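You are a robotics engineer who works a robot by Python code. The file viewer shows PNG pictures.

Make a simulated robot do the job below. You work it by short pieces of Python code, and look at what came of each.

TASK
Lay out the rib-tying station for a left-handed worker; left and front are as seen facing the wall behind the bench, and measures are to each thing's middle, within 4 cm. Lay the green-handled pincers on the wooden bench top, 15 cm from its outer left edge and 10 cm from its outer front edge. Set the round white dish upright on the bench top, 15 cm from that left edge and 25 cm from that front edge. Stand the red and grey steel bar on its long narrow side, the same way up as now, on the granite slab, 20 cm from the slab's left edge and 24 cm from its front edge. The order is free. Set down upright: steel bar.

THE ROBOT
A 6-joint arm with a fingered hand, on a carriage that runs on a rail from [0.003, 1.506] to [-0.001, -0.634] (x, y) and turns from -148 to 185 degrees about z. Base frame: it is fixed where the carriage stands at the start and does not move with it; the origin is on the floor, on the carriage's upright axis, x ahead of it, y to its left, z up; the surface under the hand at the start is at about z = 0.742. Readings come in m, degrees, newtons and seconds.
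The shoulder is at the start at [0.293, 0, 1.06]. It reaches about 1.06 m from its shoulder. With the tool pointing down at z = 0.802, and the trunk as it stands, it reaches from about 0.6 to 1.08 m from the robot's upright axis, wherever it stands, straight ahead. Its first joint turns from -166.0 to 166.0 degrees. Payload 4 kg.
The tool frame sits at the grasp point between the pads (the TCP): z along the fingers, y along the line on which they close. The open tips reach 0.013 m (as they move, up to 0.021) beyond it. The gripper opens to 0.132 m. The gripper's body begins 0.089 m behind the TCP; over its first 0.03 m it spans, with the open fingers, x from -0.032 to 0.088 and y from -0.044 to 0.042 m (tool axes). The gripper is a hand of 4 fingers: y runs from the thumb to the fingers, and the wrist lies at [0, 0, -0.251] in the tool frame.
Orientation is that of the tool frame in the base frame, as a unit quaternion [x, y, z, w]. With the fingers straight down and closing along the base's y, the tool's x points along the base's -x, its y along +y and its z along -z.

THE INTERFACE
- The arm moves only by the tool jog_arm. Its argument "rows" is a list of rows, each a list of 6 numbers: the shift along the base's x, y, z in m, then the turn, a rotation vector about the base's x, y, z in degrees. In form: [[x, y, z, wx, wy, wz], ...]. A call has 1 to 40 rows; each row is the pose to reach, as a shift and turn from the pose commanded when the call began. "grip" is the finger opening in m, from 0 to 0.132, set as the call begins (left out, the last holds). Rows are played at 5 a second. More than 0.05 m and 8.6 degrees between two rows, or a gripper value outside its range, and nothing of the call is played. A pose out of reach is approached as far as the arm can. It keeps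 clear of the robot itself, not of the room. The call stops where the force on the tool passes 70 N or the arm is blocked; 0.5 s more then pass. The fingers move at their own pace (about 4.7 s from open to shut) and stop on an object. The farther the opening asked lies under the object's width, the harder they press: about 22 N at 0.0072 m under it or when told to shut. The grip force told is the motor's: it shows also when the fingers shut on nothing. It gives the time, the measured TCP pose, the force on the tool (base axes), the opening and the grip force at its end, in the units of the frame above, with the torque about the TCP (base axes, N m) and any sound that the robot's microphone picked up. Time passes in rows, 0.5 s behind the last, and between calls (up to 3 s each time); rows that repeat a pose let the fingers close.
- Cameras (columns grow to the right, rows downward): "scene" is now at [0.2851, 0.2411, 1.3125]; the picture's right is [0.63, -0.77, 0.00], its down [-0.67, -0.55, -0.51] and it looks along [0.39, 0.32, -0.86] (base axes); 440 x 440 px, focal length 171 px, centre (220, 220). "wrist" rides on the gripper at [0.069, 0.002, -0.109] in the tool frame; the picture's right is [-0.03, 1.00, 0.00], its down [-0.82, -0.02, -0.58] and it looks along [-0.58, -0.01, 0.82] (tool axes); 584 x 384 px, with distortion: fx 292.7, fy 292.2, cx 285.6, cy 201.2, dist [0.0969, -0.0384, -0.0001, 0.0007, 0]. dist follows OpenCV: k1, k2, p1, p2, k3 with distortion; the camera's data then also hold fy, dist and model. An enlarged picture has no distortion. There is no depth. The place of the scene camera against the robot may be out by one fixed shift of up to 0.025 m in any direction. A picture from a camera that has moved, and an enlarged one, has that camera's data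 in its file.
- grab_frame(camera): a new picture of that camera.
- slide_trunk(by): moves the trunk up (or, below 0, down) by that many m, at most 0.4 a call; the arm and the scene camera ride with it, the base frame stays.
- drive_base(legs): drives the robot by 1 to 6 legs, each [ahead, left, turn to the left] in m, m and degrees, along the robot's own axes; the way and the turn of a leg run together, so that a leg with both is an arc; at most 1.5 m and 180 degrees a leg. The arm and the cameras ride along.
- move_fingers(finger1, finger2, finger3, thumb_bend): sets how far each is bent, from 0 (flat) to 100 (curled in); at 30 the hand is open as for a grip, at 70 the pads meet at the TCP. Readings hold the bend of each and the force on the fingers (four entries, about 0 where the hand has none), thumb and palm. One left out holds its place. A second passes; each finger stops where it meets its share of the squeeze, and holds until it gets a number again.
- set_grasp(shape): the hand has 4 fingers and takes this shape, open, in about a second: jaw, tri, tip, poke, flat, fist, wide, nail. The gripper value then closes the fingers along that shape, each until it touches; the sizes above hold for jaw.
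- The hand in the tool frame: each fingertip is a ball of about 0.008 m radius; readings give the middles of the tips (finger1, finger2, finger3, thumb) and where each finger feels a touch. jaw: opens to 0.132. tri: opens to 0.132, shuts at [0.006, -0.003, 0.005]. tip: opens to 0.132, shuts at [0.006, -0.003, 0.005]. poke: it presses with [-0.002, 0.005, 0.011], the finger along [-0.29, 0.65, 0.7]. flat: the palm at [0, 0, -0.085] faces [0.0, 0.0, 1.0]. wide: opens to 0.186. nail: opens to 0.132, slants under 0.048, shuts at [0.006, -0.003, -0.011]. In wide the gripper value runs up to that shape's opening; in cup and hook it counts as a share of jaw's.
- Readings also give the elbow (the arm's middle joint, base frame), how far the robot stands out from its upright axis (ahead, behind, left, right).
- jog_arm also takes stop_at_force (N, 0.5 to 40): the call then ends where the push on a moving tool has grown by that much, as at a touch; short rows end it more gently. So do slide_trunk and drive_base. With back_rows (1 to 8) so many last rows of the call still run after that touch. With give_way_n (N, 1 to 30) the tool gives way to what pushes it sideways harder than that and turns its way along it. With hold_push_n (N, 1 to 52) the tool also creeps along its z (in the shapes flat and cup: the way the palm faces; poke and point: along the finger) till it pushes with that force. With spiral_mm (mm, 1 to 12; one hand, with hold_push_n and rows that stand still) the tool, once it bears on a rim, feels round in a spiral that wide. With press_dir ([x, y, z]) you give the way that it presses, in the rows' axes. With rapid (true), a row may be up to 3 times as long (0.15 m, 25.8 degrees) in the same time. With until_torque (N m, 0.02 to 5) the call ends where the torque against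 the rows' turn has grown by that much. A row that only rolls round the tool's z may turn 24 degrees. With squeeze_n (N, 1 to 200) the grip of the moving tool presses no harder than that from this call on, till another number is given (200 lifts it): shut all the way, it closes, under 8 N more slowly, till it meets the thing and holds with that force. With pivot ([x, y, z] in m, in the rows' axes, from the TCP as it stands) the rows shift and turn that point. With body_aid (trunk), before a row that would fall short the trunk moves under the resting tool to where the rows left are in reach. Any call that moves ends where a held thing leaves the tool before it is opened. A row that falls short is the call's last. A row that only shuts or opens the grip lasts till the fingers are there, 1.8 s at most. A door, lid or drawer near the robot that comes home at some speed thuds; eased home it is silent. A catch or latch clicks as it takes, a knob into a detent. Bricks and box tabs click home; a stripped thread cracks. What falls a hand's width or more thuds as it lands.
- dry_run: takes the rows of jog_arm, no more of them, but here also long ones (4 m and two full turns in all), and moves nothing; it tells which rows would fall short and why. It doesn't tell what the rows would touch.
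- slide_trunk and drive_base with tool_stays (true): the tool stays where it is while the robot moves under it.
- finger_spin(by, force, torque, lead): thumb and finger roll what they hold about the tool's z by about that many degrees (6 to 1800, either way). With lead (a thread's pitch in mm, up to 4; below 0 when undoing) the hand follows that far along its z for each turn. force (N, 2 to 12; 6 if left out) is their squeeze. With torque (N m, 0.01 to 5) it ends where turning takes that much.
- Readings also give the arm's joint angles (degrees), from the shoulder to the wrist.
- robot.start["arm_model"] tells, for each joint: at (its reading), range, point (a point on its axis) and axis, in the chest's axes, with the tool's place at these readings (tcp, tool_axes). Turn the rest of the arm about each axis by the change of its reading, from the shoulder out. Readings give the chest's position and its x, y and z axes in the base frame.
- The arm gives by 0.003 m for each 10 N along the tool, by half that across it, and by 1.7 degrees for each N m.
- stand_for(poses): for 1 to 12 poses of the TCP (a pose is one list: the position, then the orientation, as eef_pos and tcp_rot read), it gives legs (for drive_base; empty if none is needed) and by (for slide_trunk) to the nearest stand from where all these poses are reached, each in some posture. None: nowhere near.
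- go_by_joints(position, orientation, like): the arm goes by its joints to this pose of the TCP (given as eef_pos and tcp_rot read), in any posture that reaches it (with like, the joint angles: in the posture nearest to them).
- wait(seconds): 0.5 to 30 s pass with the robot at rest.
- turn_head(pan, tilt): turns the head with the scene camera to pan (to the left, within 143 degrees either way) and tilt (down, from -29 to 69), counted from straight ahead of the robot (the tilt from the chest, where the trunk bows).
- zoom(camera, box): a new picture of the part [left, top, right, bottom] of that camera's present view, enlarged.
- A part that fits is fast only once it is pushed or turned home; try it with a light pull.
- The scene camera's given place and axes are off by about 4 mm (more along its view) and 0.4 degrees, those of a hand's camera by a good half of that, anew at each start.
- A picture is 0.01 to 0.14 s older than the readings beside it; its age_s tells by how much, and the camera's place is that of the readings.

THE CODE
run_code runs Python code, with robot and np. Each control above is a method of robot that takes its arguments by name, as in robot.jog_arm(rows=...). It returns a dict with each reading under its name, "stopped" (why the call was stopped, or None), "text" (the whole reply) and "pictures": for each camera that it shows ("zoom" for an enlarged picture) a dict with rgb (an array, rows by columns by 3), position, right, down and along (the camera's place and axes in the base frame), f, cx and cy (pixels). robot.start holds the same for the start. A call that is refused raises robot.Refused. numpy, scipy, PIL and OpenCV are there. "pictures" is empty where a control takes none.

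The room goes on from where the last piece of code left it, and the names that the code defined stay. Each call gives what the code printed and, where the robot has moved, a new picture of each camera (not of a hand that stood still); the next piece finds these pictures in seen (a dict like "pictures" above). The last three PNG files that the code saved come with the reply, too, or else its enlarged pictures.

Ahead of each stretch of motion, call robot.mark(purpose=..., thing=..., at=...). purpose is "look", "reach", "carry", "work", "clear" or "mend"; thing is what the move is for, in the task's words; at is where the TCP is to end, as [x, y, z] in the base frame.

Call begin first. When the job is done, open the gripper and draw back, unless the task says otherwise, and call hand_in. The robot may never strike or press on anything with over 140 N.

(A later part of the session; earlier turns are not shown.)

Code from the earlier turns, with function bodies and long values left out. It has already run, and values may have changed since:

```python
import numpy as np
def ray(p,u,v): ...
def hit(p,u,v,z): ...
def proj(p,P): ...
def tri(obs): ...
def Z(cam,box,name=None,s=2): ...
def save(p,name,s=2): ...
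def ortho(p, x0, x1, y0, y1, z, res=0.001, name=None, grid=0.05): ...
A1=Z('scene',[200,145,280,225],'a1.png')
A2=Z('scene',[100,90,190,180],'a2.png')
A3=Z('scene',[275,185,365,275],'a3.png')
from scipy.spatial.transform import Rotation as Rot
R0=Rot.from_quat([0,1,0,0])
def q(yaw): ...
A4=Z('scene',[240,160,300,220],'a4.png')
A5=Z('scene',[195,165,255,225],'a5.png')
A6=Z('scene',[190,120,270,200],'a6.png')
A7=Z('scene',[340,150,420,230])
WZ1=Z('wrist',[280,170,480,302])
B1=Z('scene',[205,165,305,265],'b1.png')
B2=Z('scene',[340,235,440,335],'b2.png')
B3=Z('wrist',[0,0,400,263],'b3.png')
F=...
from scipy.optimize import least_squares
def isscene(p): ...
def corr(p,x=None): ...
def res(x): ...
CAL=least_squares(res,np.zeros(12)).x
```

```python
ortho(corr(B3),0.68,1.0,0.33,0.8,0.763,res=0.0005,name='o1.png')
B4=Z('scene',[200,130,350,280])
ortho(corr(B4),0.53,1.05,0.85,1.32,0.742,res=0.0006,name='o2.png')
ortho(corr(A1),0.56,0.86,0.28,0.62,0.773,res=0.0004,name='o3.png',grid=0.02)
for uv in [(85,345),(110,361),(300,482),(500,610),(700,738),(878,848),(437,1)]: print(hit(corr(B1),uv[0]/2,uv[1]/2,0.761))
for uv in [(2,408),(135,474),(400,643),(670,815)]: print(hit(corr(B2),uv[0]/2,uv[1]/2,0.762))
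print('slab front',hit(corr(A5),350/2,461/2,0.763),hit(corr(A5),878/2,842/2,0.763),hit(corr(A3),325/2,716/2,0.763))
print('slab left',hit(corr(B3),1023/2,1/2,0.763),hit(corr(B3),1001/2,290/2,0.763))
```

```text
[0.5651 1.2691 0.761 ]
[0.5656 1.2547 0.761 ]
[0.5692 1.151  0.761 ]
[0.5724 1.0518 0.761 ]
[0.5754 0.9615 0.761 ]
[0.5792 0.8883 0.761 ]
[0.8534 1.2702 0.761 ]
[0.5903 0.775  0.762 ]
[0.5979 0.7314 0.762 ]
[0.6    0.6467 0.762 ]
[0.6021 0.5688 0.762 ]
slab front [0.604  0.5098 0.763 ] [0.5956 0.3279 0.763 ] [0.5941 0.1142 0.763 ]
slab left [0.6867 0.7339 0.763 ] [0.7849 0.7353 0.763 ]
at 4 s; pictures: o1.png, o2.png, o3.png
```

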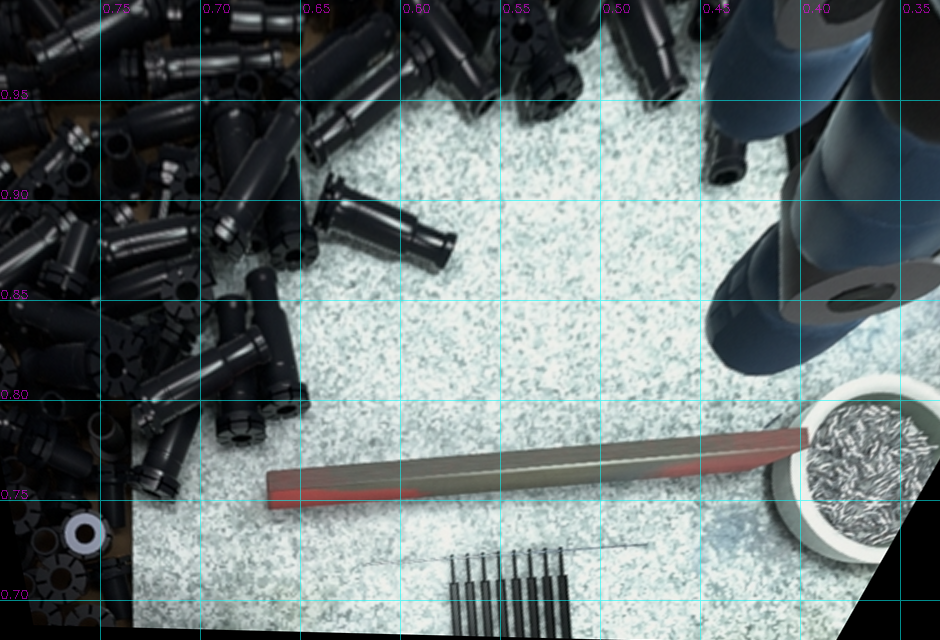

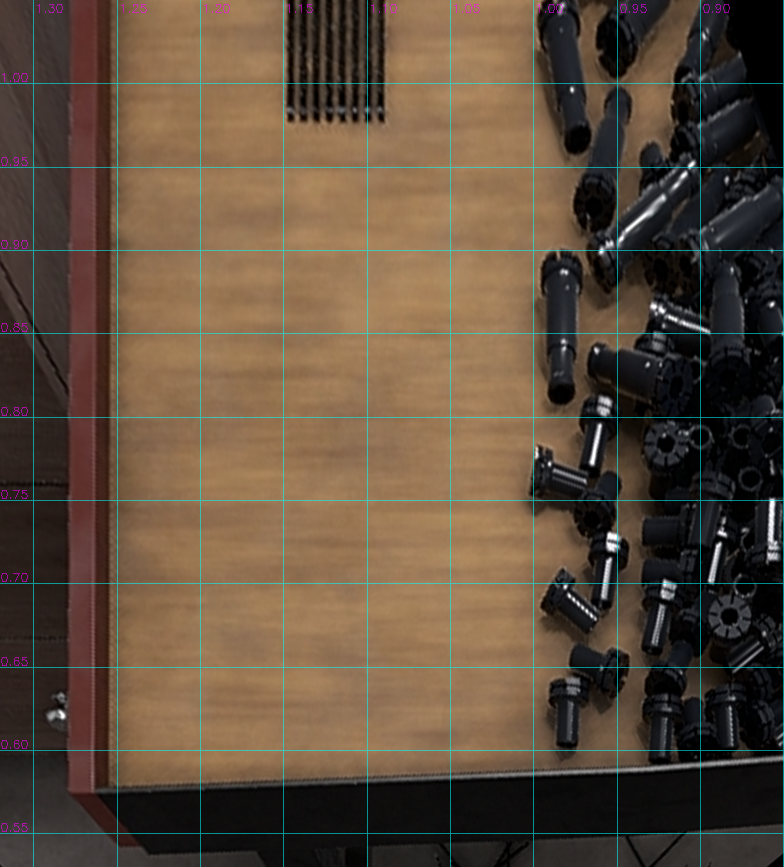

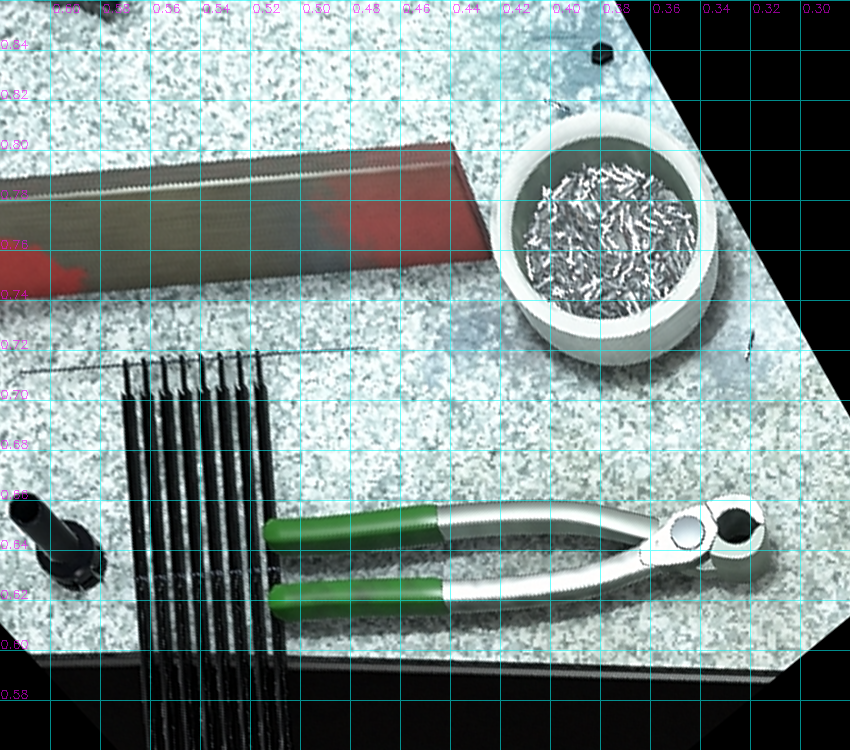

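```python
robot.mark(purpose='look',thing='green-handled pincers and round white dish',at=[0.7425,0.6646,1.0158])
r=robot.turn_head(pan=-22,tilt=50)
print(r['text'])
S2=robot.grab_frame(camera='scene')['pictures']['scene']
print(proj(corr(S2),[[0.636,0.41,0.77],[0.76,0.375,0.78],[0.67,1.12,0.75]]))
```

```text
time: 5.9
eef_pos: [0.7425, 0.665, 1.0158]
tcp_rot: [0.0, 1.0, 0.0, 0.0]
force: [0.6, 0.3, -0.6]
moment: [-0.02, 0.03, 0.0]
grip_width: 0.132
grip_force: 0.0
shape: jaw
bend: [30.0, 30.0, 30.0, 30.0]
finger forces: [0.0, 0.0, 0.0, 0.0, 0.0, 0.1]
fingertips: [[0.0185, 0.0743, 0.0055], [-0.0184, 0.0739, 0.0048], [-0.0176, -0.0745, 0.0056], [0.0178, -0.0735, 0.0052]]
joint angles: [13.3, 13.4, 0.0, 113.8, 0.0, 52.8, -103.3]
elbow: [0.4266, 0.738, 1.462]
trunk travel left (down, up): [-0.375, 0.253]
robot x, y, heading: [0.0027, 0.7701, 0.1]
stands out: [0.797, 0.3, 0.966, 1.634]
chest position: [0.294, 0.7705, 1.0602]
chest axes: [[1.0, 0.0015, 0.0], [-0.0015, 1.0, 0.0], [0.0, 0.0, 1.0]]
head pan, tilt: [-22.0, 50.0]
[[296.9271 214.3799]
 [287.2163 193.32  ]
 [128.8683 265.6713]]
at 6 s; pictures: scene, wrist
```

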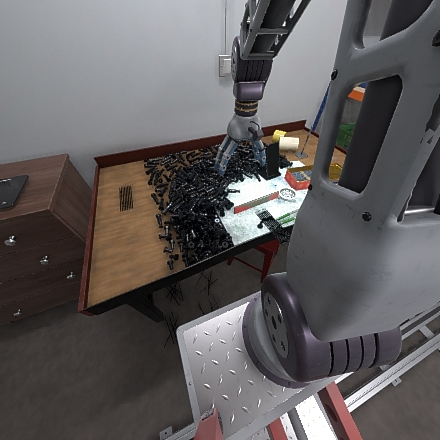

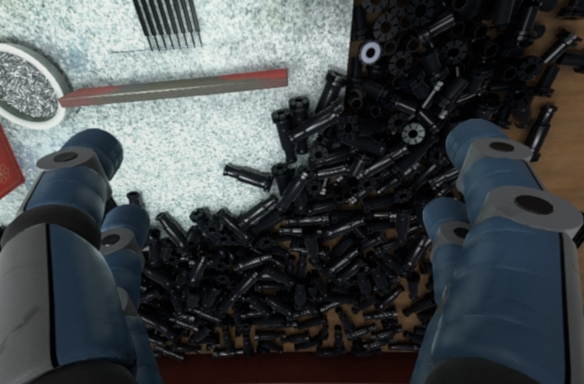

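```python
C1=Z('scene',[262,178,312,228],'c1.png')
from scipy.interpolate import PchipInterpolator, CubicSpline
CMD={'p':np.array(r['eef_pos']),'R':Rot.from_quat(r['tcp_rot'])}
def Ry(yaw): return Rot.from_euler('z',yaw,degrees=True)*R0
def smooth_path(pts,rad=0.05):
    pts=[np.array(p,float) for p in pts];out=[pts[0]]
    for i in range(1,len(pts)-1):
        a,b,c=pts[i-1:i+2]
        la=np.linalg.norm(a-b);lc=np.linalg.norm(c-b)
        s=b+(a-b)/la*min(rad,la*0.5);e=b+(c-b)/lc*min(rad,lc*0.5)
        for t in np.linspace(0,1,15): out.append((1-t)**2*s+2*t*(1-t)*b+t*t*e)
    out.append(pts[-1]);out=np.array(out)
    L=np.r_[0,np.cumsum(np.linalg.norm(np.diff(out,axis=0),axis=1))]
    return out,L
def plan(way,R=None,step=0.04,astep=7.5,rad=0.05,turn=(0,1),n=None):
    path,L=smooth_path([CMD['p']]+list(way),rad)
    rv=np.zeros(3) if R is None else (R*CMD['R'].inv()).as_rotvec(degrees=True)
    for N in ([n] if n else range(2,41)):
        t=np.arange(1,N+1)/N; s=0.5-0.5*np.cos(np.pi*t)
        P=np.stack([np.interp(s*L[-1],L,path[:,k]) for k in range(3)],1)-CMD['p']
        a=np.clip((s-turn[0])/(turn[1]-turn[0]),0,1)
        rows=np.c_[P,np.outer(a,rv)]
        d=np.diff(np.r_[np.zeros((1,6)),rows],axis=0)
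        if np.linalg.norm(d[:,:3],axis=1).max()<=step and np.linalg.norm(d[:,3:],axis=1).max()<=astep: break
    return rows
def show(r):
    for k in ['stopped','time','eef_pos','tcp_rot','force','moment','grip_width','grip_force','bend','finger forces','fingertips','joint angles']: print(k,r.get(k))
    for l in r['text'].split('\n'):
        if not any(l.startswith(k) for k in ['time','eef_pos','tcp_rot','force:','moment','grip_','bend','finger forces','fingertips','joint angles','shape','elbow','trunk','robot x','stands','chest','head']): print('>>',l)
def run(rows,**kw):
    rows=np.array(rows,float)
    r=robot.jog_arm(rows=rows.tolist(),**kw)
    if r['stopped']:
        CMD['p']=np.array(r['eef_pos']);CMD['R']=Rot.from_quat(r['tcp_rot'])
    else:
        CMD['p']=CMD['p']+rows[-1,:3];CMD['R']=Rot.from_rotvec(rows[-1,3:],degrees=True)*CMD['R']
    show(r);print('cmd',CMD['p'])
    return r
rows=plan([[0.636,0.405,0.86]],Ry(-87.5))
print(len(rows),robot.dry_run(rows=rows.tolist())['text'])
```

```text
19 every row is in reach
fingertips at the last pose, as now bent (base frame): [[0.709, 0.426, 0.855], [0.711, 0.39, 0.855], [0.563, 0.383, 0.855], [0.562, 0.419, 0.855]]
at 6 s; pictures: scene, wrist, c1.png
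```

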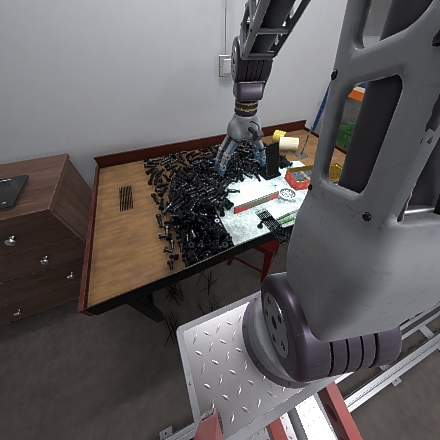

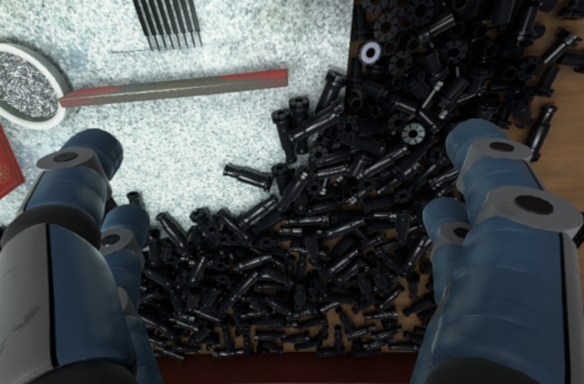

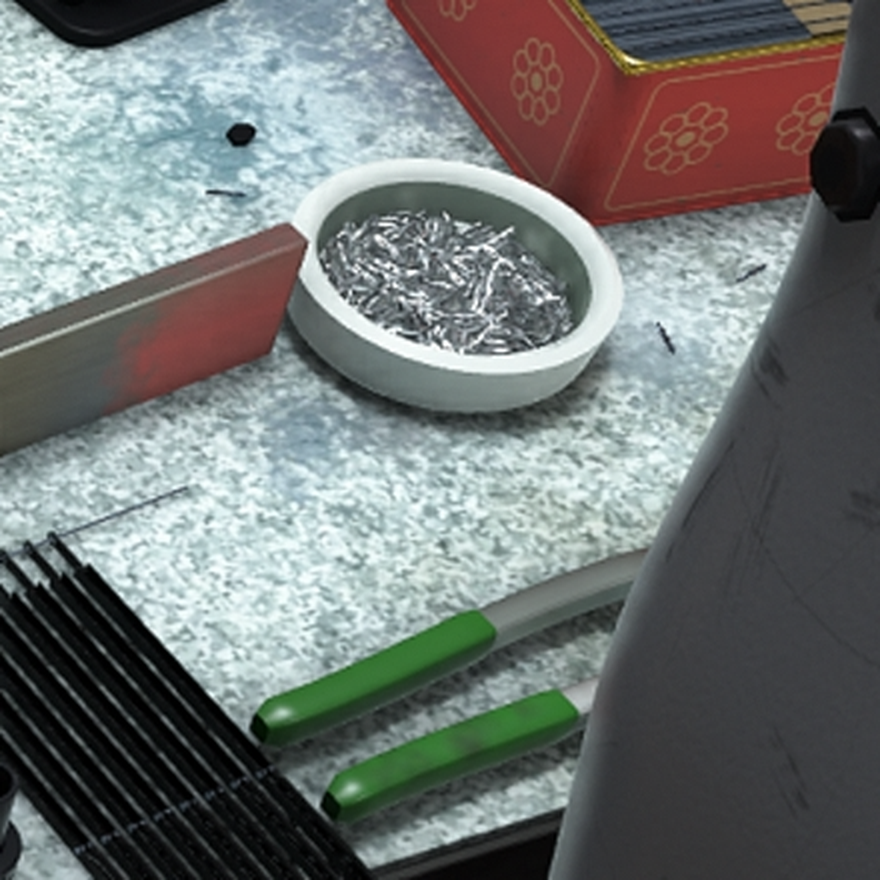

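```python
F['barTRf'].append((C1,307,241));F['barTRb'].append((C1,290,224));F['barBRf'].append((C1,271,353));F['wireR'].append((C1,190,487))
F['dot']=[(A4,536,250),(C1,241,134)]
CAL=least_squares(res,CAL).x;print(CAL)
for k in ['barTRf','barTRb','barBRf','wireR','dot','barTLf','barTLb','benchc','slabc']: print(k,tri([(corr(p),u/2,v/2) for p,u,v in F[k]]))
def T(*o): return tri([(corr(p),u/2,v/2) for p,u,v in o])
print('far sleeve',T((A5,644,455),(C1,487,627)),'near sleeve',T((A5,586,526),(C1,570,705)))
print('far end',T((A5,436,346),(C1,260,727)),'near end',T((A5,382,407),(C1,331,806)))
rim=[(A4,[(256,370),(300,294),(400,270),(500,298),(560,360),(577,415),(550,478),(440,513),(340,489),(280,435)]),(C1,[(410,158),(520,177),(600,232),(623,290),(580,352),(480,373),(380,353),(330,315),(330,178)]),(B3,[(30,134),(110,377),(50,360),(170,350)])]
def rr(x):
    return np.array([np.linalg.norm(hit(corr(p),u/2,v/2,x[2])[:2]-x[:2])-x[3] for p,l in rim for u,v in l])
s=least_squares(rr,[0.76,0.375,0.79,0.043]);print(s.x,s.fun)
print('tin',T((A4,668,360),(C1,632,72)))
```

```text
[-0.0131 -0.0133  0.0082 -0.0055 -0.0036 -0.0011  0.0001  0.0001  0.0001
  0.0009 -0.0008 -0.0006]
barTRf (array([0.7649, 0.4262, 0.8041]), [0.0003, 0.0003, 0.0003])
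barTRb (array([0.7726, 0.4272, 0.8043]), [0.0001, 0.0004, 0.0004])
barBRf (array([0.7641, 0.4263, 0.7644]), [0.0006, 0.0005, 0.0001])
wireR (array([0.7266, 0.4776, 0.7664]), [0.0003, 0.0003, 0.0002])
dot (array([0.8471, 0.3812, 0.7647]), [0.0001, 0.0001])
barTLf (array([0.745 , 0.6657, 0.8039]), [0.0004, 0.0003, 0.0004])
barTLb (array([0.7532, 0.6662, 0.8037]), [0.0001, 0.0001, 0.0001])
benchc (array([0.564 , 1.2683, 0.7624]), [0.0002, 0.0002])
slabc (array([0.5996, 0.732 , 0.7635]), [0.0002, 0.0002])
far sleeve (array([0.6499, 0.4426, 0.7753]), [0.0004, 0.0004]) near sleeve (array([0.6204, 0.4402, 0.776 ]), [0.0007, 0.0007])
far end (array([0.645 , 0.512 , 0.7731]), [0.0001, 0.0001]) near end (array([0.6182, 0.51  , 0.7728]), [0.0001, 0.0001])
[0.7596 0.3755 0.7842 0.0444] [-0.0004  0.0004 -0.      0.     -0.0008  0.0004  0.0013 -0.0002 -0.0005
 -0.0014  0.0001  0.0008  0.0004 -0.0005 -0.0014 -0.0003  0.0022  0.0003
  0.0002  0.0014  0.0001 -0.0007 -0.0015]
tin (array([0.7765, 0.3191, 0.8207]), [0.0002, 0.0002])
at 6 s; pictures: none, as the robot has not moved
```

```python
robot.mark(purpose='reach',thing='green-handled pincers',at=[0.636,0.408,0.779])
r=run(plan([[0.636,0.408,0.90],[0.636,0.408,0.835]],Ry(-87.3),turn=(0,0.97)),grip=0.068)
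```

```text
stopped None
time 10.0
eef_pos [0.6372, 0.4087, 0.835]
tcp_rot [0.689, 0.725, 0.001, -0.002]
force [-0.3, -0.3, -0.5]
moment [-0.01, 0.0, 0.03]
grip_width 0.0676
grip_force 0.1
bend [50.0, 50.0, 50.0, 50.0]
finger forces [0.0, 0.0, 0.0, 0.0, 0.0, 0.1]
fingertips [[0.0179, 0.0423, 0.0048], [-0.0177, 0.0414, 0.0046], [-0.0183, -0.0413, 0.0045], [0.0176, -0.042, 0.0061]]
joint angles [46.6, 34.1, 0.0, 115.0, 0.0, 31.1, -49.5]
>> joints allow a turn about the tool's z of: [220.0, -120.0]
cmd [0.636 0.408 0.835]
at 10 s; pictures: scene, wrist
```

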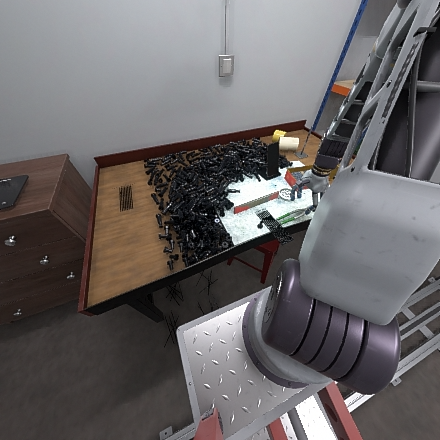

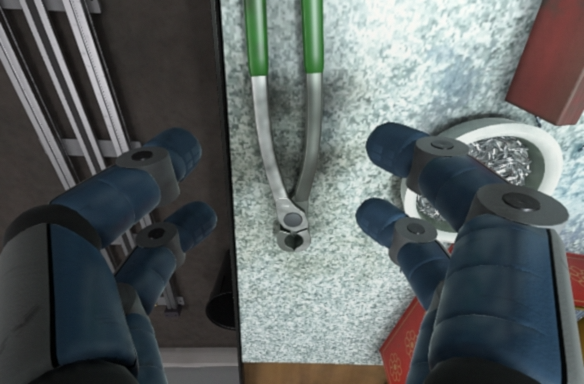

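```python
W2=seen['wrist']
D1=Z('wrist',[130,50,450,260],'d1.png')
ortho(corr(W2),0.56,0.86,0.28,0.52,0.772,res=0.0004,name='o3.png',grid=0.02)
D2=Z('scene',[270,165,340,235],'d2.png')
```

```text
at 10 s; pictures: d1.png, o3.png, d2.png
```

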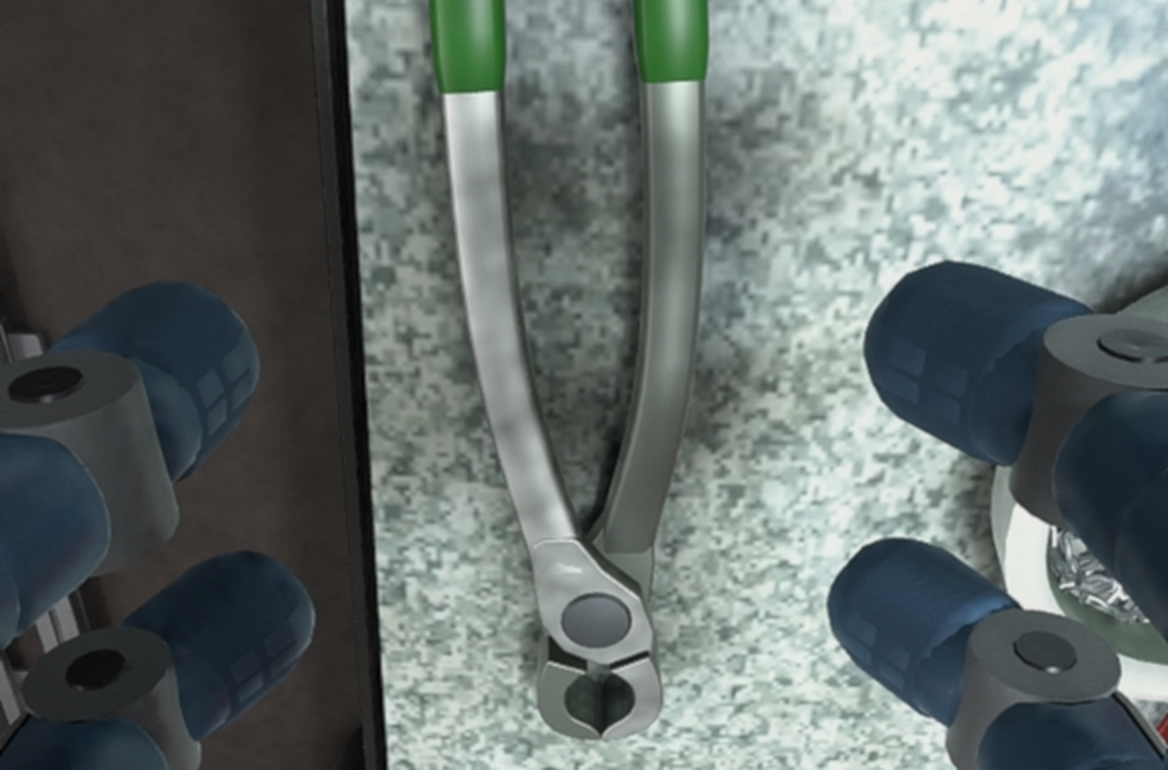

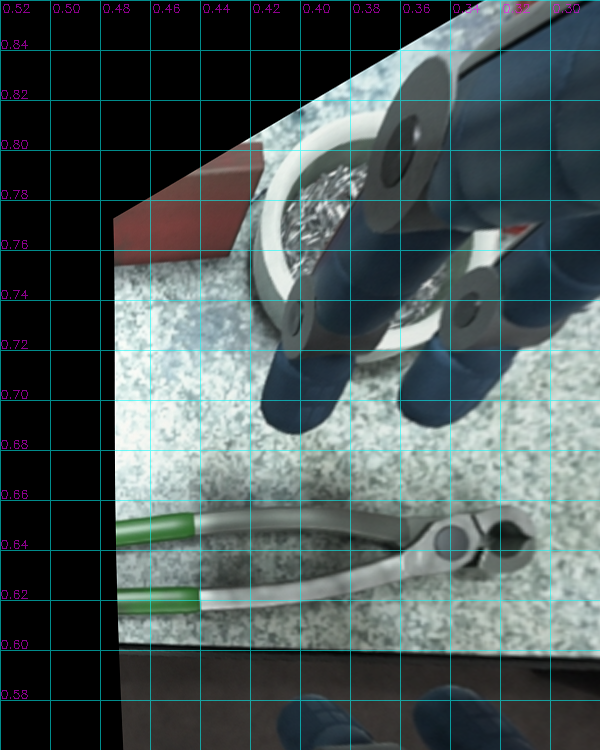

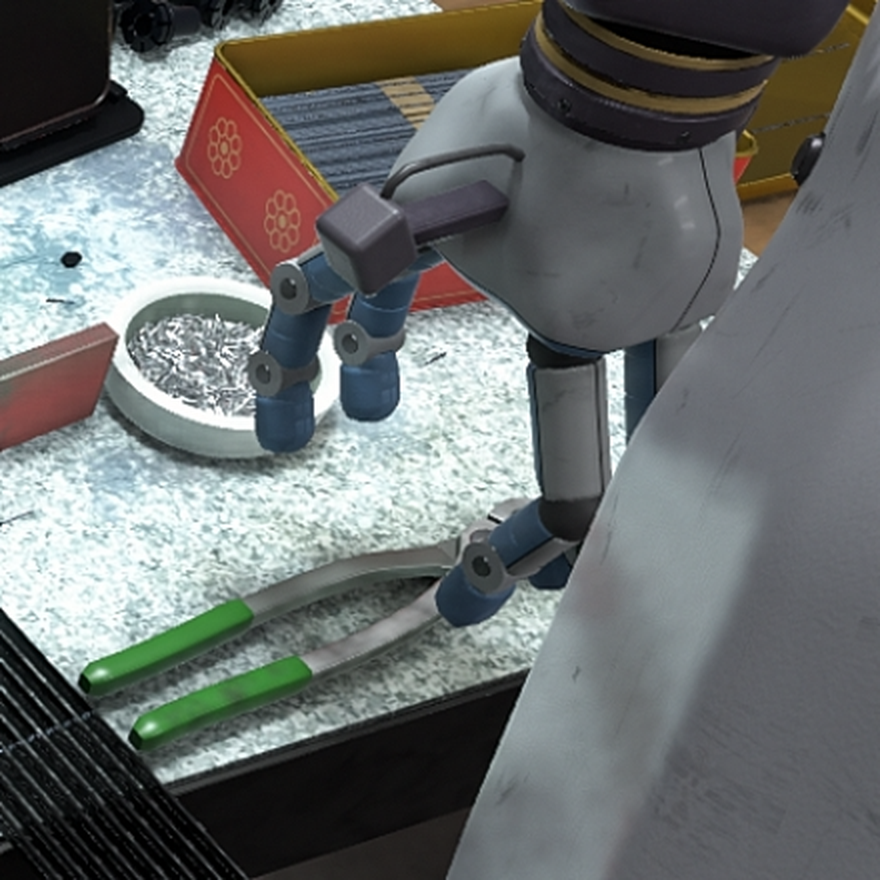

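```python
print(T((A4,279,726),(D1,595,623)),T((A5,590,520),(D1,470,91)),T((A5,647,449),(D1,671,82)))
r=run(plan([[0.6372,0.408,0.7772]],Ry(-86.8),step=0.012),stop_at_force=4)
```

```text
(array([0.6428, 0.344 , 0.7788]), [0.0007, 0.0007]) (array([0.621 , 0.4408, 0.7765]), [0.0008, 0.0008]) (array([0.6501, 0.4429, 0.7768]), [0.0006, 0.0006])
stopped None
time 12.9
eef_pos [0.6376, 0.4067, 0.7784]
tcp_rot [0.686, 0.728, 0.0, -0.002]
force [0.4, 0.5, -0.1]
moment [-0.01, 0.06, 0.03]
grip_width 0.0676
grip_force 0.1
bend [50.0, 50.0, 50.0, 50.0]
finger forces [0.0, 0.0, 0.0, 0.1, 0.0, 0.0]
fingertips [[0.0179, 0.0423, 0.0048], [-0.0177, 0.0414, 0.0046], [-0.0183, -0.0413, 0.0045], [0.0176, -0.042, 0.0061]]
joint angles [46.7, 40.8, 0.0, 114.6, 0.1, 24.7, -50.1]
>> joints allow a turn about the tool's z of: [220.0, -120.0]
cmd [0.6372 0.408  0.7772]
at 13 s; pictures: scene, wrist
```

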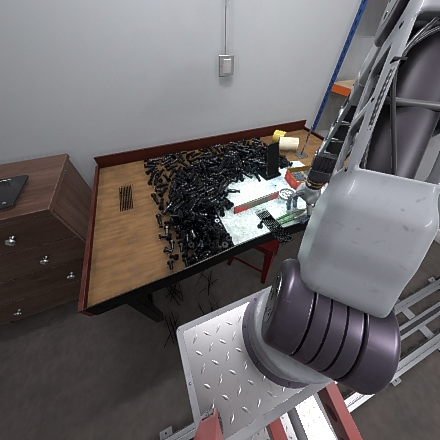

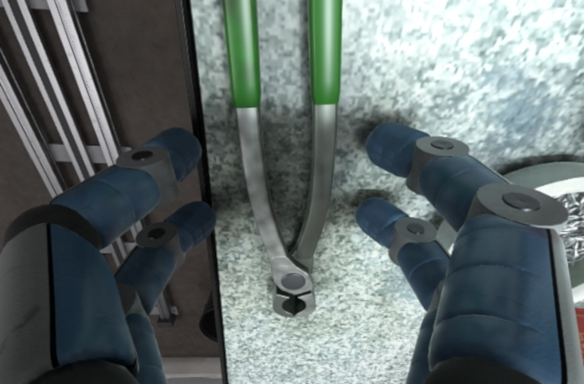

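```python
r=run([[0,0,-0.0015,0,0,0]]*9,grip=0.0)
E1=Z('scene',[275,185,325,235],'e1.png')
```

```text
stopped None
time 15.4
eef_pos [0.637, 0.4073, 0.777]
tcp_rot [0.686, 0.728, 0.0, -0.002]
force [-0.1, -0.8, -0.1]
moment [0.04, -0.03, 0.04]
grip_width 0.0309
grip_force 22.4
bend [60.0, 60.0, 63.0, 61.0]
finger forces [19.8, 20.6, 19.1, 0.0, 21.2, 0.0]
fingertips [[0.0177, 0.026, 0.0047], [-0.0177, 0.0239, 0.0051], [-0.0174, -0.0195, 0.0053], [0.0188, -0.0224, 0.0048]]
joint angles [46.8, 41.0, 0.0, 114.6, 0.1, 24.6, -50.2]
>> mean force: [0.15, 0.04, 0.12]
>> touch: [[0.0184, 0.0214, 0.0043], [-0.0172, 0.0189, 0.0052], [-0.0182, -0.0152, 0.0047], [0.0184, -0.0166, 0.0058]]
>> joints allow a turn about the tool's z of: [220.0, -120.0]
cmd [0.6372 0.408  0.7757]
at 15 s; pictures: scene, wrist, e1.png
```

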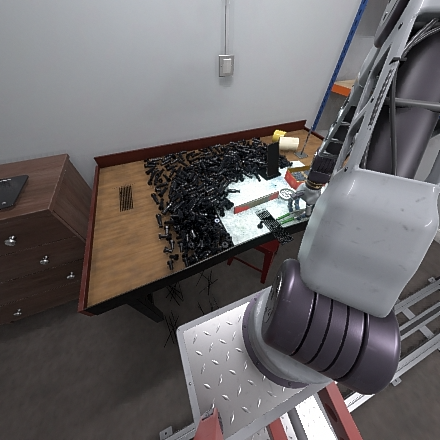

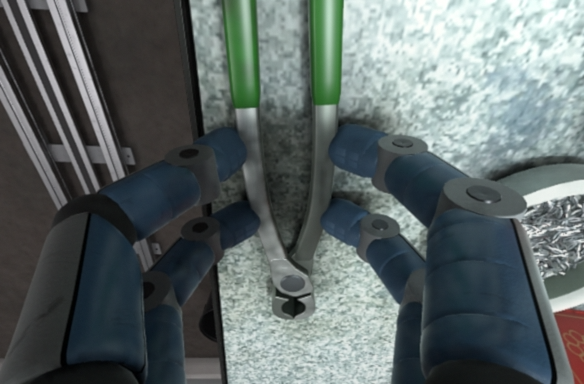

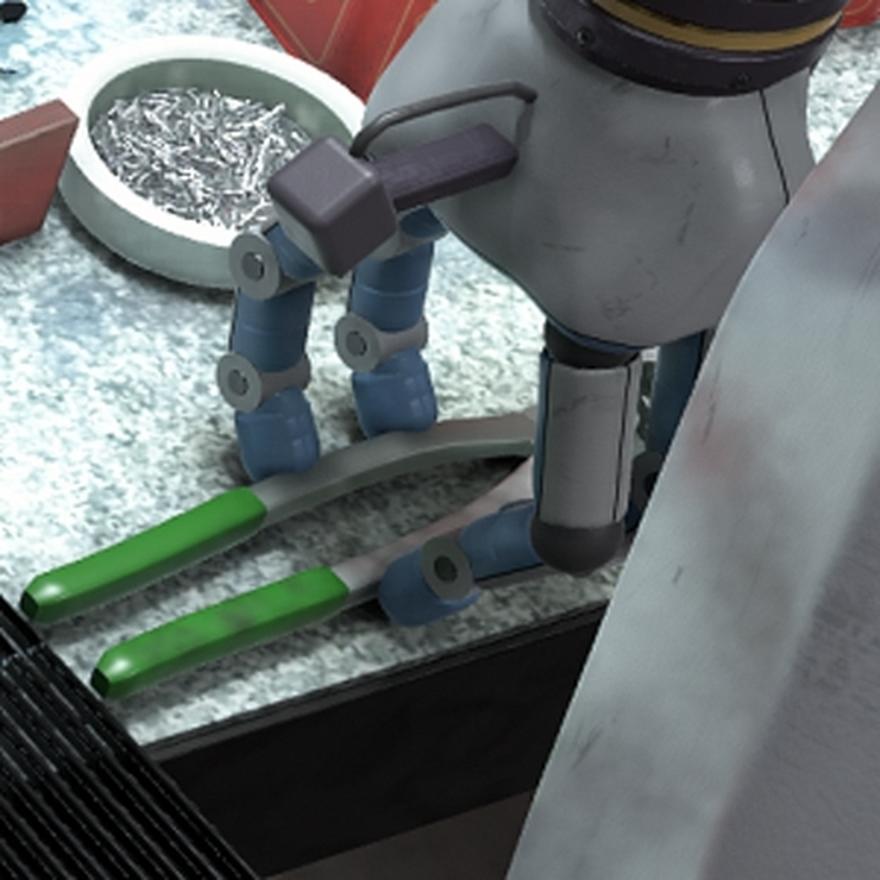

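```python
robot.mark(purpose='carry',thing='green-handled pincers',at=[0.668,1.117,0.757])
rows=plan([[0.637,0.408,0.885],[0.668,1.117,0.885],[0.668,1.117,0.785]],Ry(-90),step=0.04,turn=(0.15,0.85))
d=robot.dry_run(rows=rows.tolist())['text'];print(len(rows),d)
if 'every row is in reach' in d: r=run(rows)
```

```text
35 every row is in reach
fingertips at the last pose, as now bent (base frame): [[0.694, 1.134, 0.78], [0.692, 1.098, 0.78], [0.648, 1.098, 0.78], [0.646, 1.135, 0.78]]
stopped None
time 22.7
eef_pos [0.6679, 1.1179, 0.7854]
tcp_rot [0.705, 0.71, 0.0, 0.001]
force [0.1, 0.1, -1.5]
moment [-0.05, -0.02, 0.01]
grip_width 0.0309
grip_force 22.2
bend [60.0, 61.0, 63.0, 61.0]
finger forces [19.9, 20.7, 19.3, 0.0, 21.0, 0.0]
fingertips [[0.0177, 0.026, 0.0047], [-0.0177, 0.0239, 0.0051], [-0.0174, -0.0195, 0.0053], [0.0188, -0.0224, 0.0048]]
joint angles [-42.8, 40.8, 0.0, 112.8, 0.0, 26.5, 42.6]
>> touch: [[0.0178, 0.0202, 0.0049], [-0.0171, 0.0192, 0.0054], [-0.0177, -0.0149, 0.0053], [0.019, -0.0167, 0.005]]
>> joints allow a turn about the tool's z of: [130.0, -210.0]
cmd [0.668 1.117 0.785]
at 23 s; pictures: scene, wrist
```

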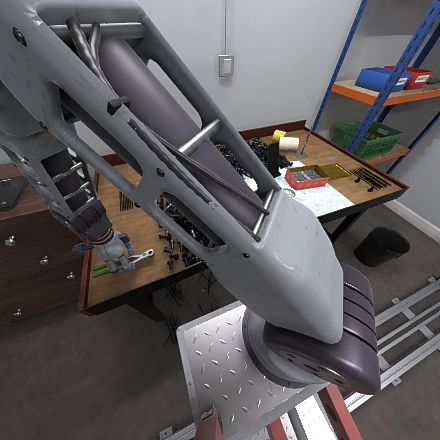

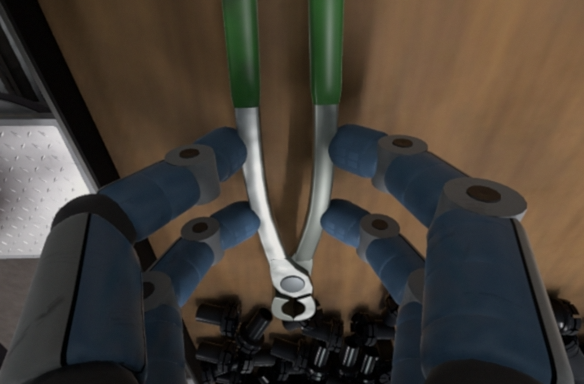

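```python
dz=[-0.004,-0.009,-0.014,-0.019,-0.023,-0.0255,-0.027,-0.028,-0.029,-0.030,-0.031,-0.032,-0.033,-0.034]
r=run([[0,0,z,0,0,0] for z in dz],stop_at_force=3.5)
E2=Z('scene',[75,225,175,325],'e2.png')
```

```text
stopped stopped in row 12: the force on the tool changed by as much as was asked; the commanded pose now lies on the row's line, as far along as the tool got
time 25.6
eef_pos [0.6686, 1.1174, 0.7568]
tcp_rot [0.705, 0.71, 0.0, 0.001]
force [0.0, -0.7, -1.3]
moment [-0.07, -0.02, 0.0]
grip_width 0.031
grip_force 21.8
bend [60.0, 61.0, 63.0, 61.0]
finger forces [20.0, 21.4, 19.9, 0.0, 21.0, 0.1]
fingertips [[0.0177, 0.026, 0.0047], [-0.0177, 0.0239, 0.0051], [-0.0174, -0.0195, 0.0053], [0.0188, -0.0224, 0.0048]]
joint angles [-42.8, 44.1, 0.0, 112.4, -0.1, 23.6, 42.6]
>> touch: [[0.0177, 0.0215, 0.0051], [-0.0177, 0.0186, 0.0046], [-0.0176, -0.0145, 0.0052], [0.0189, -0.0175, 0.0051]]
>> joints allow a turn about the tool's z of: [130.0, -210.0]
>> stopped in row 12: the force on the tool changed by as much as was asked; the commanded pose now lies on the row's line, as far along as the tool got
cmd [0.6686 1.1174 0.7568]
at 26 s; pictures: scene, wrist, e2.png
```

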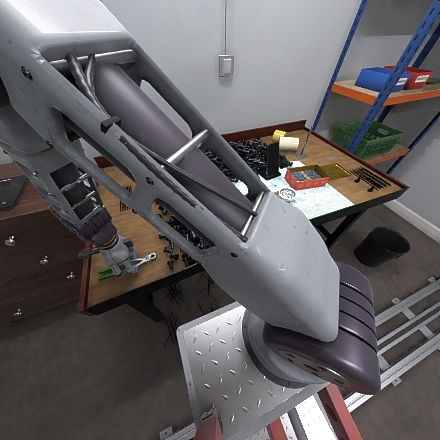

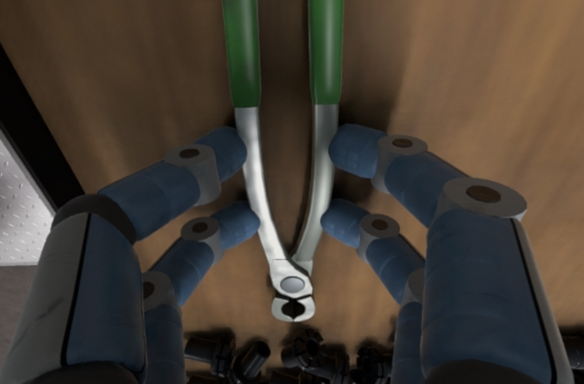

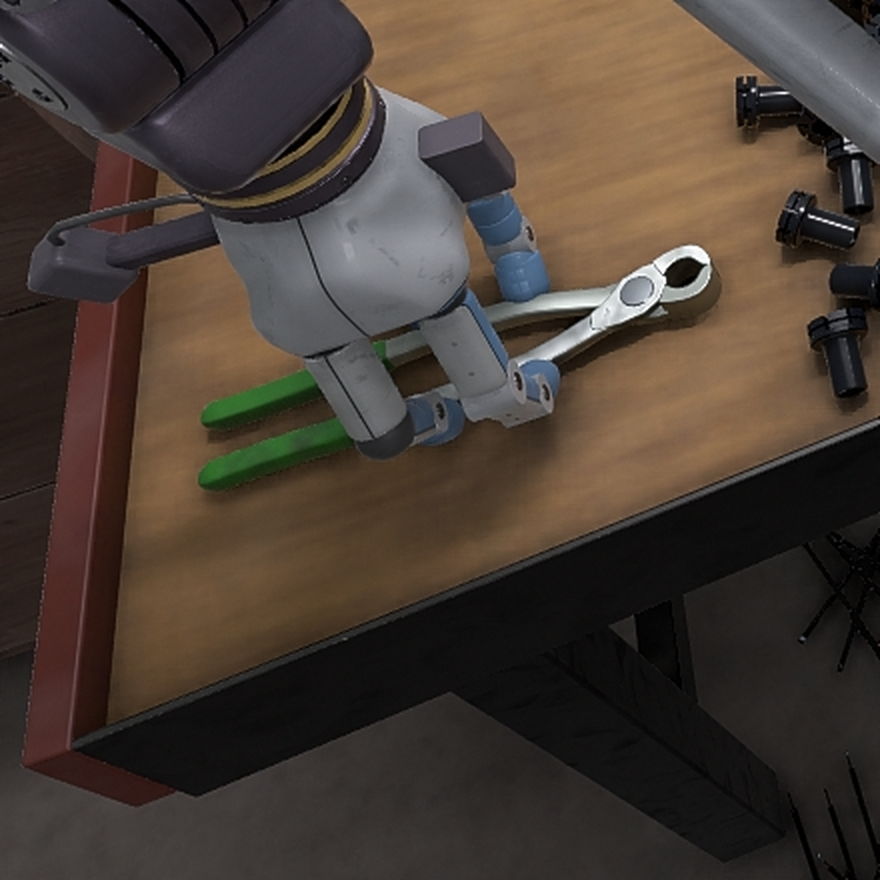

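```python
robot.mark(purpose='clear',thing='green-handled pincers',at=[0.6686,1.1174,0.7568])
r=run([[0,0,0,0,0,0]],grip=0.062)
print(r['grip_width'])
if r['grip_width']>0.055:
    robot.mark(purpose='reach',thing='round white dish',at=[0.7596,0.3755,0.779])
    rows=plan([[0.6686,1.1174,0.89],[0.7596,0.3755,0.89],[0.7596,0.3755,0.835]],Ry(-90),step=0.048)
    d=robot.dry_run(rows=rows.tolist())['text'];print(len(rows),d)
    if 'every row is in reach' in d: r=run(rows,grip=0.108)
```

```text
stopped None
time 27.3
eef_pos [0.6685, 1.1169, 0.7564]
tcp_rot [0.705, 0.71, 0.0, 0.0]
force [0.8, 0.4, 1.3]
moment [-0.03, -0.01, 0.01]
grip_width 0.0625
grip_force 0.1
bend [51.0, 51.0, 51.0, 51.0]
finger forces [0.0, 0.8, 0.0, 0.0, 0.0, 0.1]
fingertips [[0.018, 0.0393, 0.0057], [-0.018, 0.0379, 0.0046], [-0.0182, -0.0395, 0.0049], [0.0188, -0.0385, 0.0053]]
joint angles [-42.7, 44.1, 0.0, 112.5, 0.0, 23.4, 42.5]
>> mean force: [0.09, 0.0, 0.43]
>> touch: [-, [-0.0174, 0.0399, 0.0143], -, -]
>> joints allow a turn about the tool's z of: [130.0, -210.0]
cmd [0.6686 1.1174 0.7568]
0.0625
30 every row is in reach
fingertips at the last pose, as now bent (base frame): [[0.799, 0.392, 0.829], [0.798, 0.356, 0.829], [0.72, 0.357, 0.829], [0.72, 0.394, 0.829]]
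stopped None
time 33.7
eef_pos [0.7613, 0.3739, 0.8338]
tcp_rot [0.708, 0.706, 0.0, -0.001]
force [0.4, -0.1, -0.1]
moment [0.0, 0.0, 0.0]
grip_width 0.1056
grip_force 0.1
bend [37.0, 37.0, 37.0, 39.0]
finger forces [0.0, 0.0, 0.0, 0.0, 0.0, 0.0]
fingertips [[0.0183, 0.062, 0.0056], [-0.0178, 0.0618, 0.0049], [-0.0175, -0.0621, 0.0053], [0.0184, -0.0623, 0.0056]]
joint angles [40.4, 44.6, 0.0, 92.5, 0.1, 42.9, -40.3]
>> joints allow a turn about the tool's z of: [210.0, -130.0]
cmd [0.7596 0.3755 0.835 ]
at 34 s; pictures: scene, wrist
```

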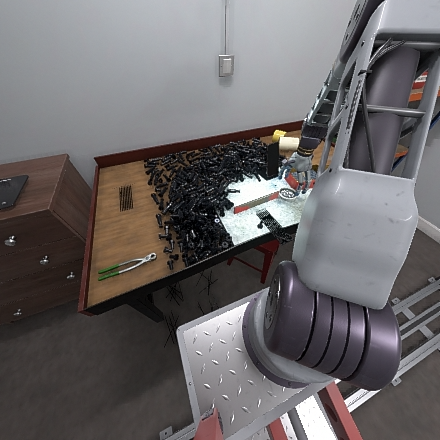

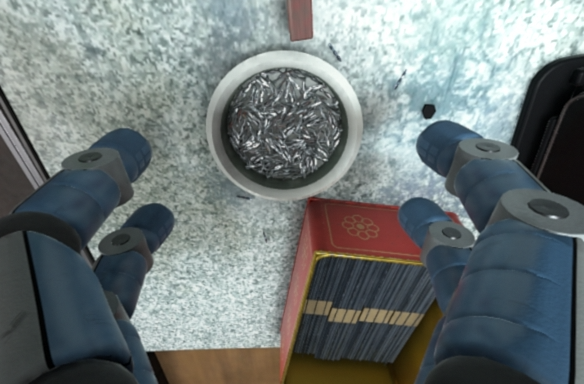

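```python
W3=seen['wrist']
G1=Z('scene',[70,200,200,330])
ortho(corr(G1),0.53,0.95,0.9,1.32,0.752,res=0.0006,name='o2.png')
ortho(corr(W3),0.66,0.92,0.28,0.46,0.784,res=0.0003,name='o3.png',grid=0.02)
G2=Z('scene',[255,145,325,215],'g2.png')
```

```text
at 34 s; pictures: o2.png, o3.png, g2.png
```

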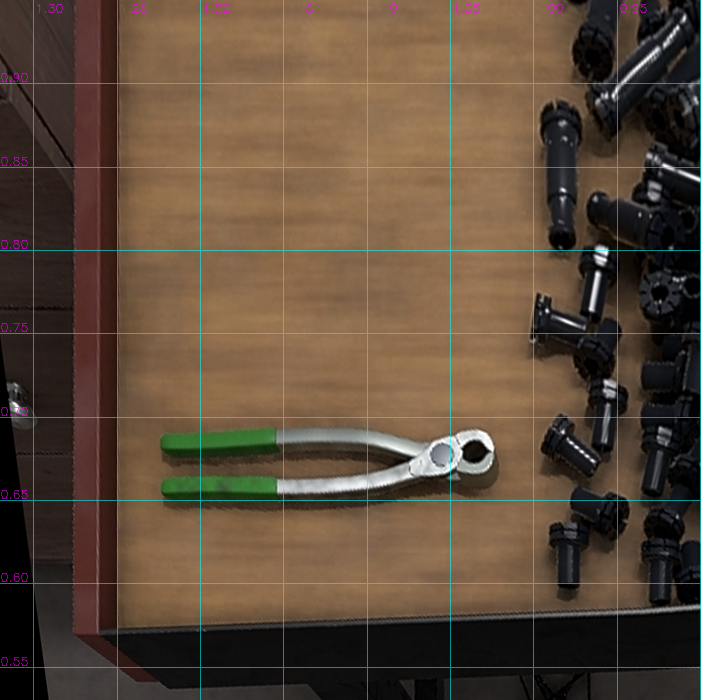

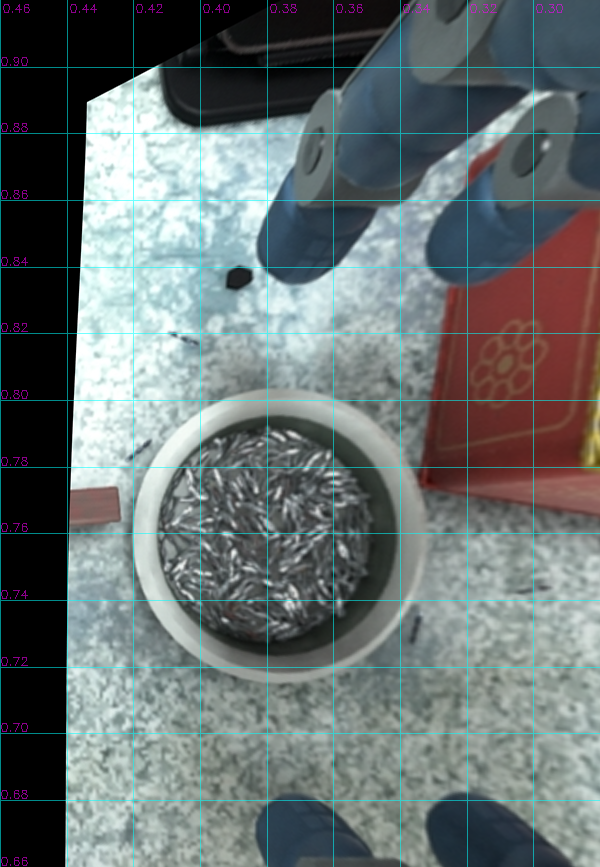

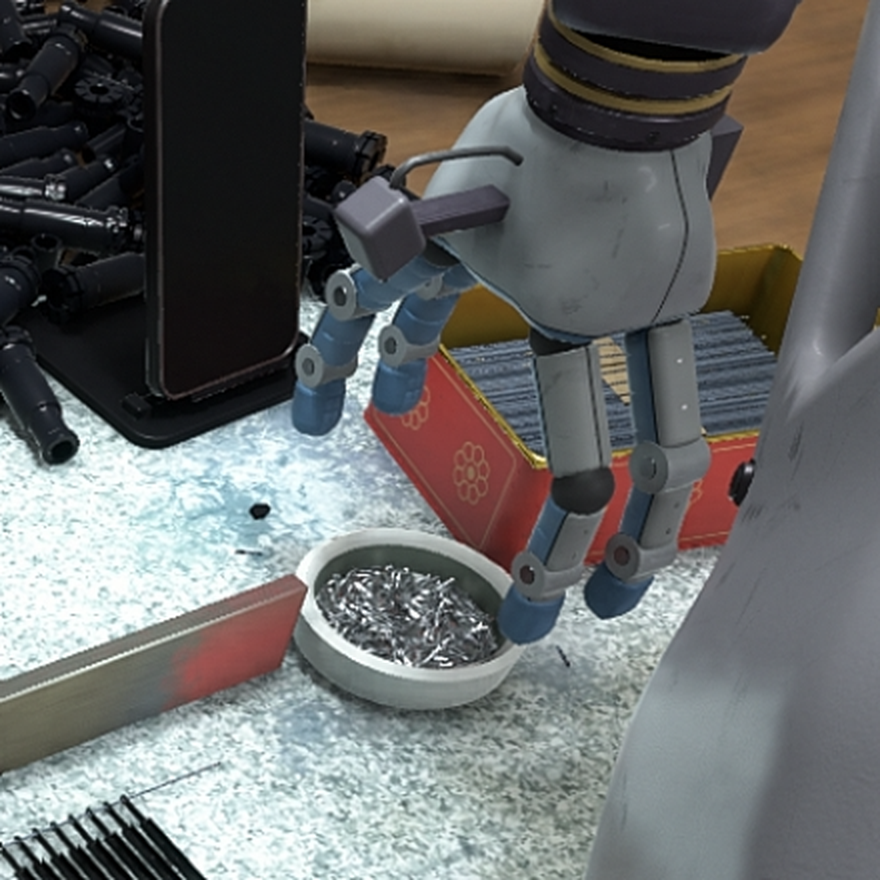

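```python
r=run(plan([[0.7588,0.3768,0.7788]],step=0.012),stop_at_force=4)
if not r['stopped']:
    r=run([[0,0,0,0,0,0]],grip=0.0,squeeze_n=12)
G3=Z('scene',[260,160,315,215],'g3.png')
```

```text
stopped None
time 36.7
eef_pos [0.7589, 0.377, 0.7773]
tcp_rot [0.708, 0.706, 0.0, 0.0]
force [-0.6, 0.1, 0.4]
moment [0.01, 0.01, -0.01]
grip_width 0.1056
grip_force 0.2
bend [37.0, 37.0, 37.0, 39.0]
finger forces [0.0, 0.1, 0.0, 0.0, 0.1, 0.0]
fingertips [[0.0183, 0.062, 0.0056], [-0.0178, 0.0618, 0.0049], [-0.0175, -0.0621, 0.0053], [0.0184, -0.0623, 0.0056]]
joint angles [40.4, 49.6, 0.0, 93.1, 0.1, 37.3, -40.3]
>> joints allow a turn about the tool's z of: [210.0, -130.0]
cmd [0.7588 0.3768 0.7788]
stopped None
time 39.0
eef_pos [0.7589, 0.377, 0.7771]
tcp_rot [0.708, 0.706, 0.0, 0.0]
force [0.3, -0.5, 0.3]
moment [-0.02, 0.01, -0.01]
grip_width 0.0719
grip_force 12.2
bend [49.0, 49.0, 48.0, 48.0]
finger forces [10.2, 10.2, 10.4, 0.0, 9.1, 0.0]
fingertips [[0.0179, 0.0429, 0.0049], [-0.0176, 0.0426, 0.0045], [-0.0182, -0.0448, 0.0048], [0.0187, -0.0452, 0.0052]]
joint angles [40.4, 49.6, 0.0, 93.1, 0.1, 37.3, -40.3]
>> mean force: [0.11, 0.07, -0.02]
>> touch: [[0.016, 0.0375, 0.0048], [-0.0154, 0.038, 0.0053], [-0.0162, -0.04, 0.0041], [0.0157, -0.04, 0.0016]]
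>> joints allow a turn about the tool's z of: [210.0, -130.0]
cmd [0.7588 0.3768 0.7788]
at 39 s; pictures: scene, wrist, g3.png
```

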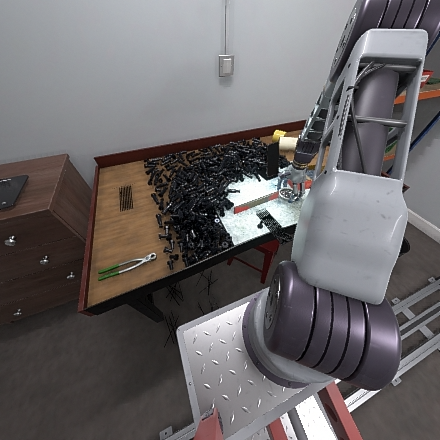

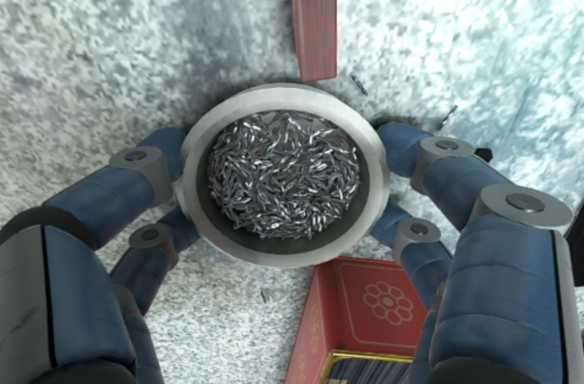

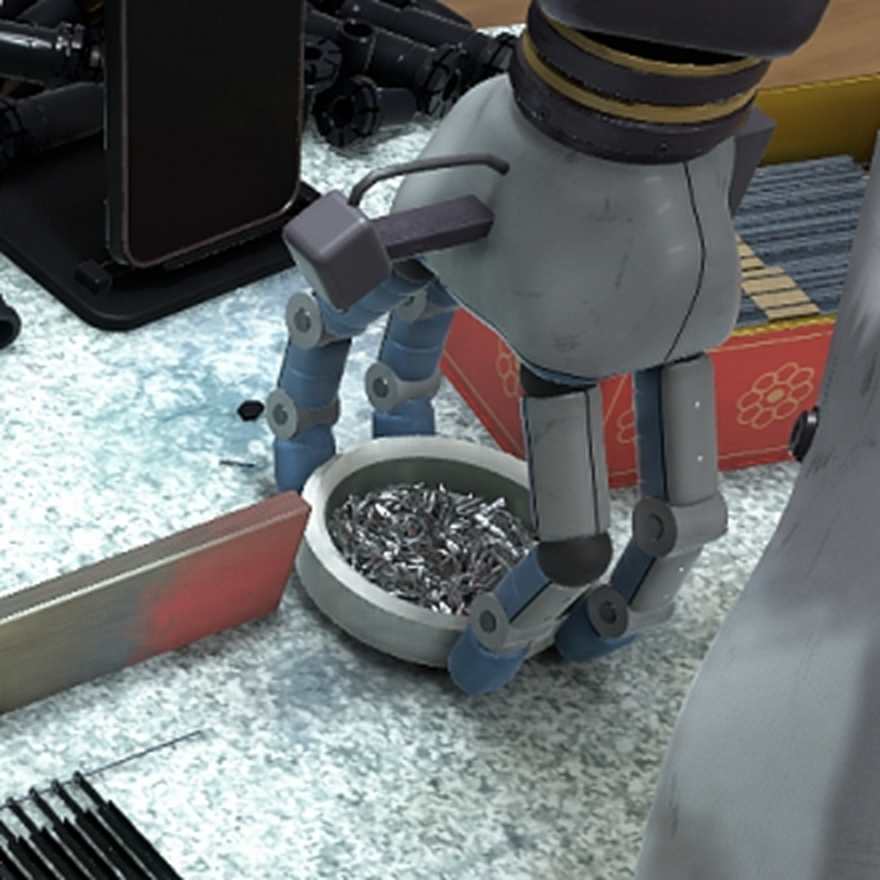

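```python
robot.mark(purpose='carry',thing='round white dish',at=[0.819,1.119,0.757])
rows=plan([[0.7588,0.374,0.90],[0.819,1.119,0.90],[0.819,1.119,0.782]],n=40)
d=robot.dry_run(rows=rows.tolist())['text'];print(len(rows),d)
if 'every row is in reach' in d: r=run(rows)
```

```text
40 every row is in reach
fingertips at the last pose, as now bent (base frame): [[0.862, 1.136, 0.776], [0.862, 1.1, 0.776], [0.774, 1.1, 0.776], [0.774, 1.137, 0.776]]
stopped None
time 47.5
eef_pos [0.8188, 1.1175, 0.7813]
tcp_rot [0.708, 0.706, 0.0, 0.0]
force [-0.4, -0.5, -0.5]
moment [0.01, 0.0, 0.01]
grip_width 0.0718
grip_force 12.0
bend [49.0, 49.0, 48.0, 48.0]
finger forces [10.4, 10.3, 10.6, 0.0, 9.3, 0.1]
fingertips [[0.0179, 0.0429, 0.0049], [-0.0176, 0.0426, 0.0045], [-0.0184, -0.0435, 0.0054], [0.0184, -0.0442, 0.0052]]
joint angles [-33.5, 51.2, 0.0, 88.5, 0.0, 40.3, 33.7]
>> touch: [[0.0161, 0.0383, 0.0047], [-0.0162, 0.0374, 0.0042], [-0.0162, -0.0401, 0.004], [0.0162, -0.0397, 0.0012]]
>> joints allow a turn about the tool's z of: [140.0, -200.0]
cmd [0.819 1.119 0.782]
at 48 s; pictures: scene, wrist
```

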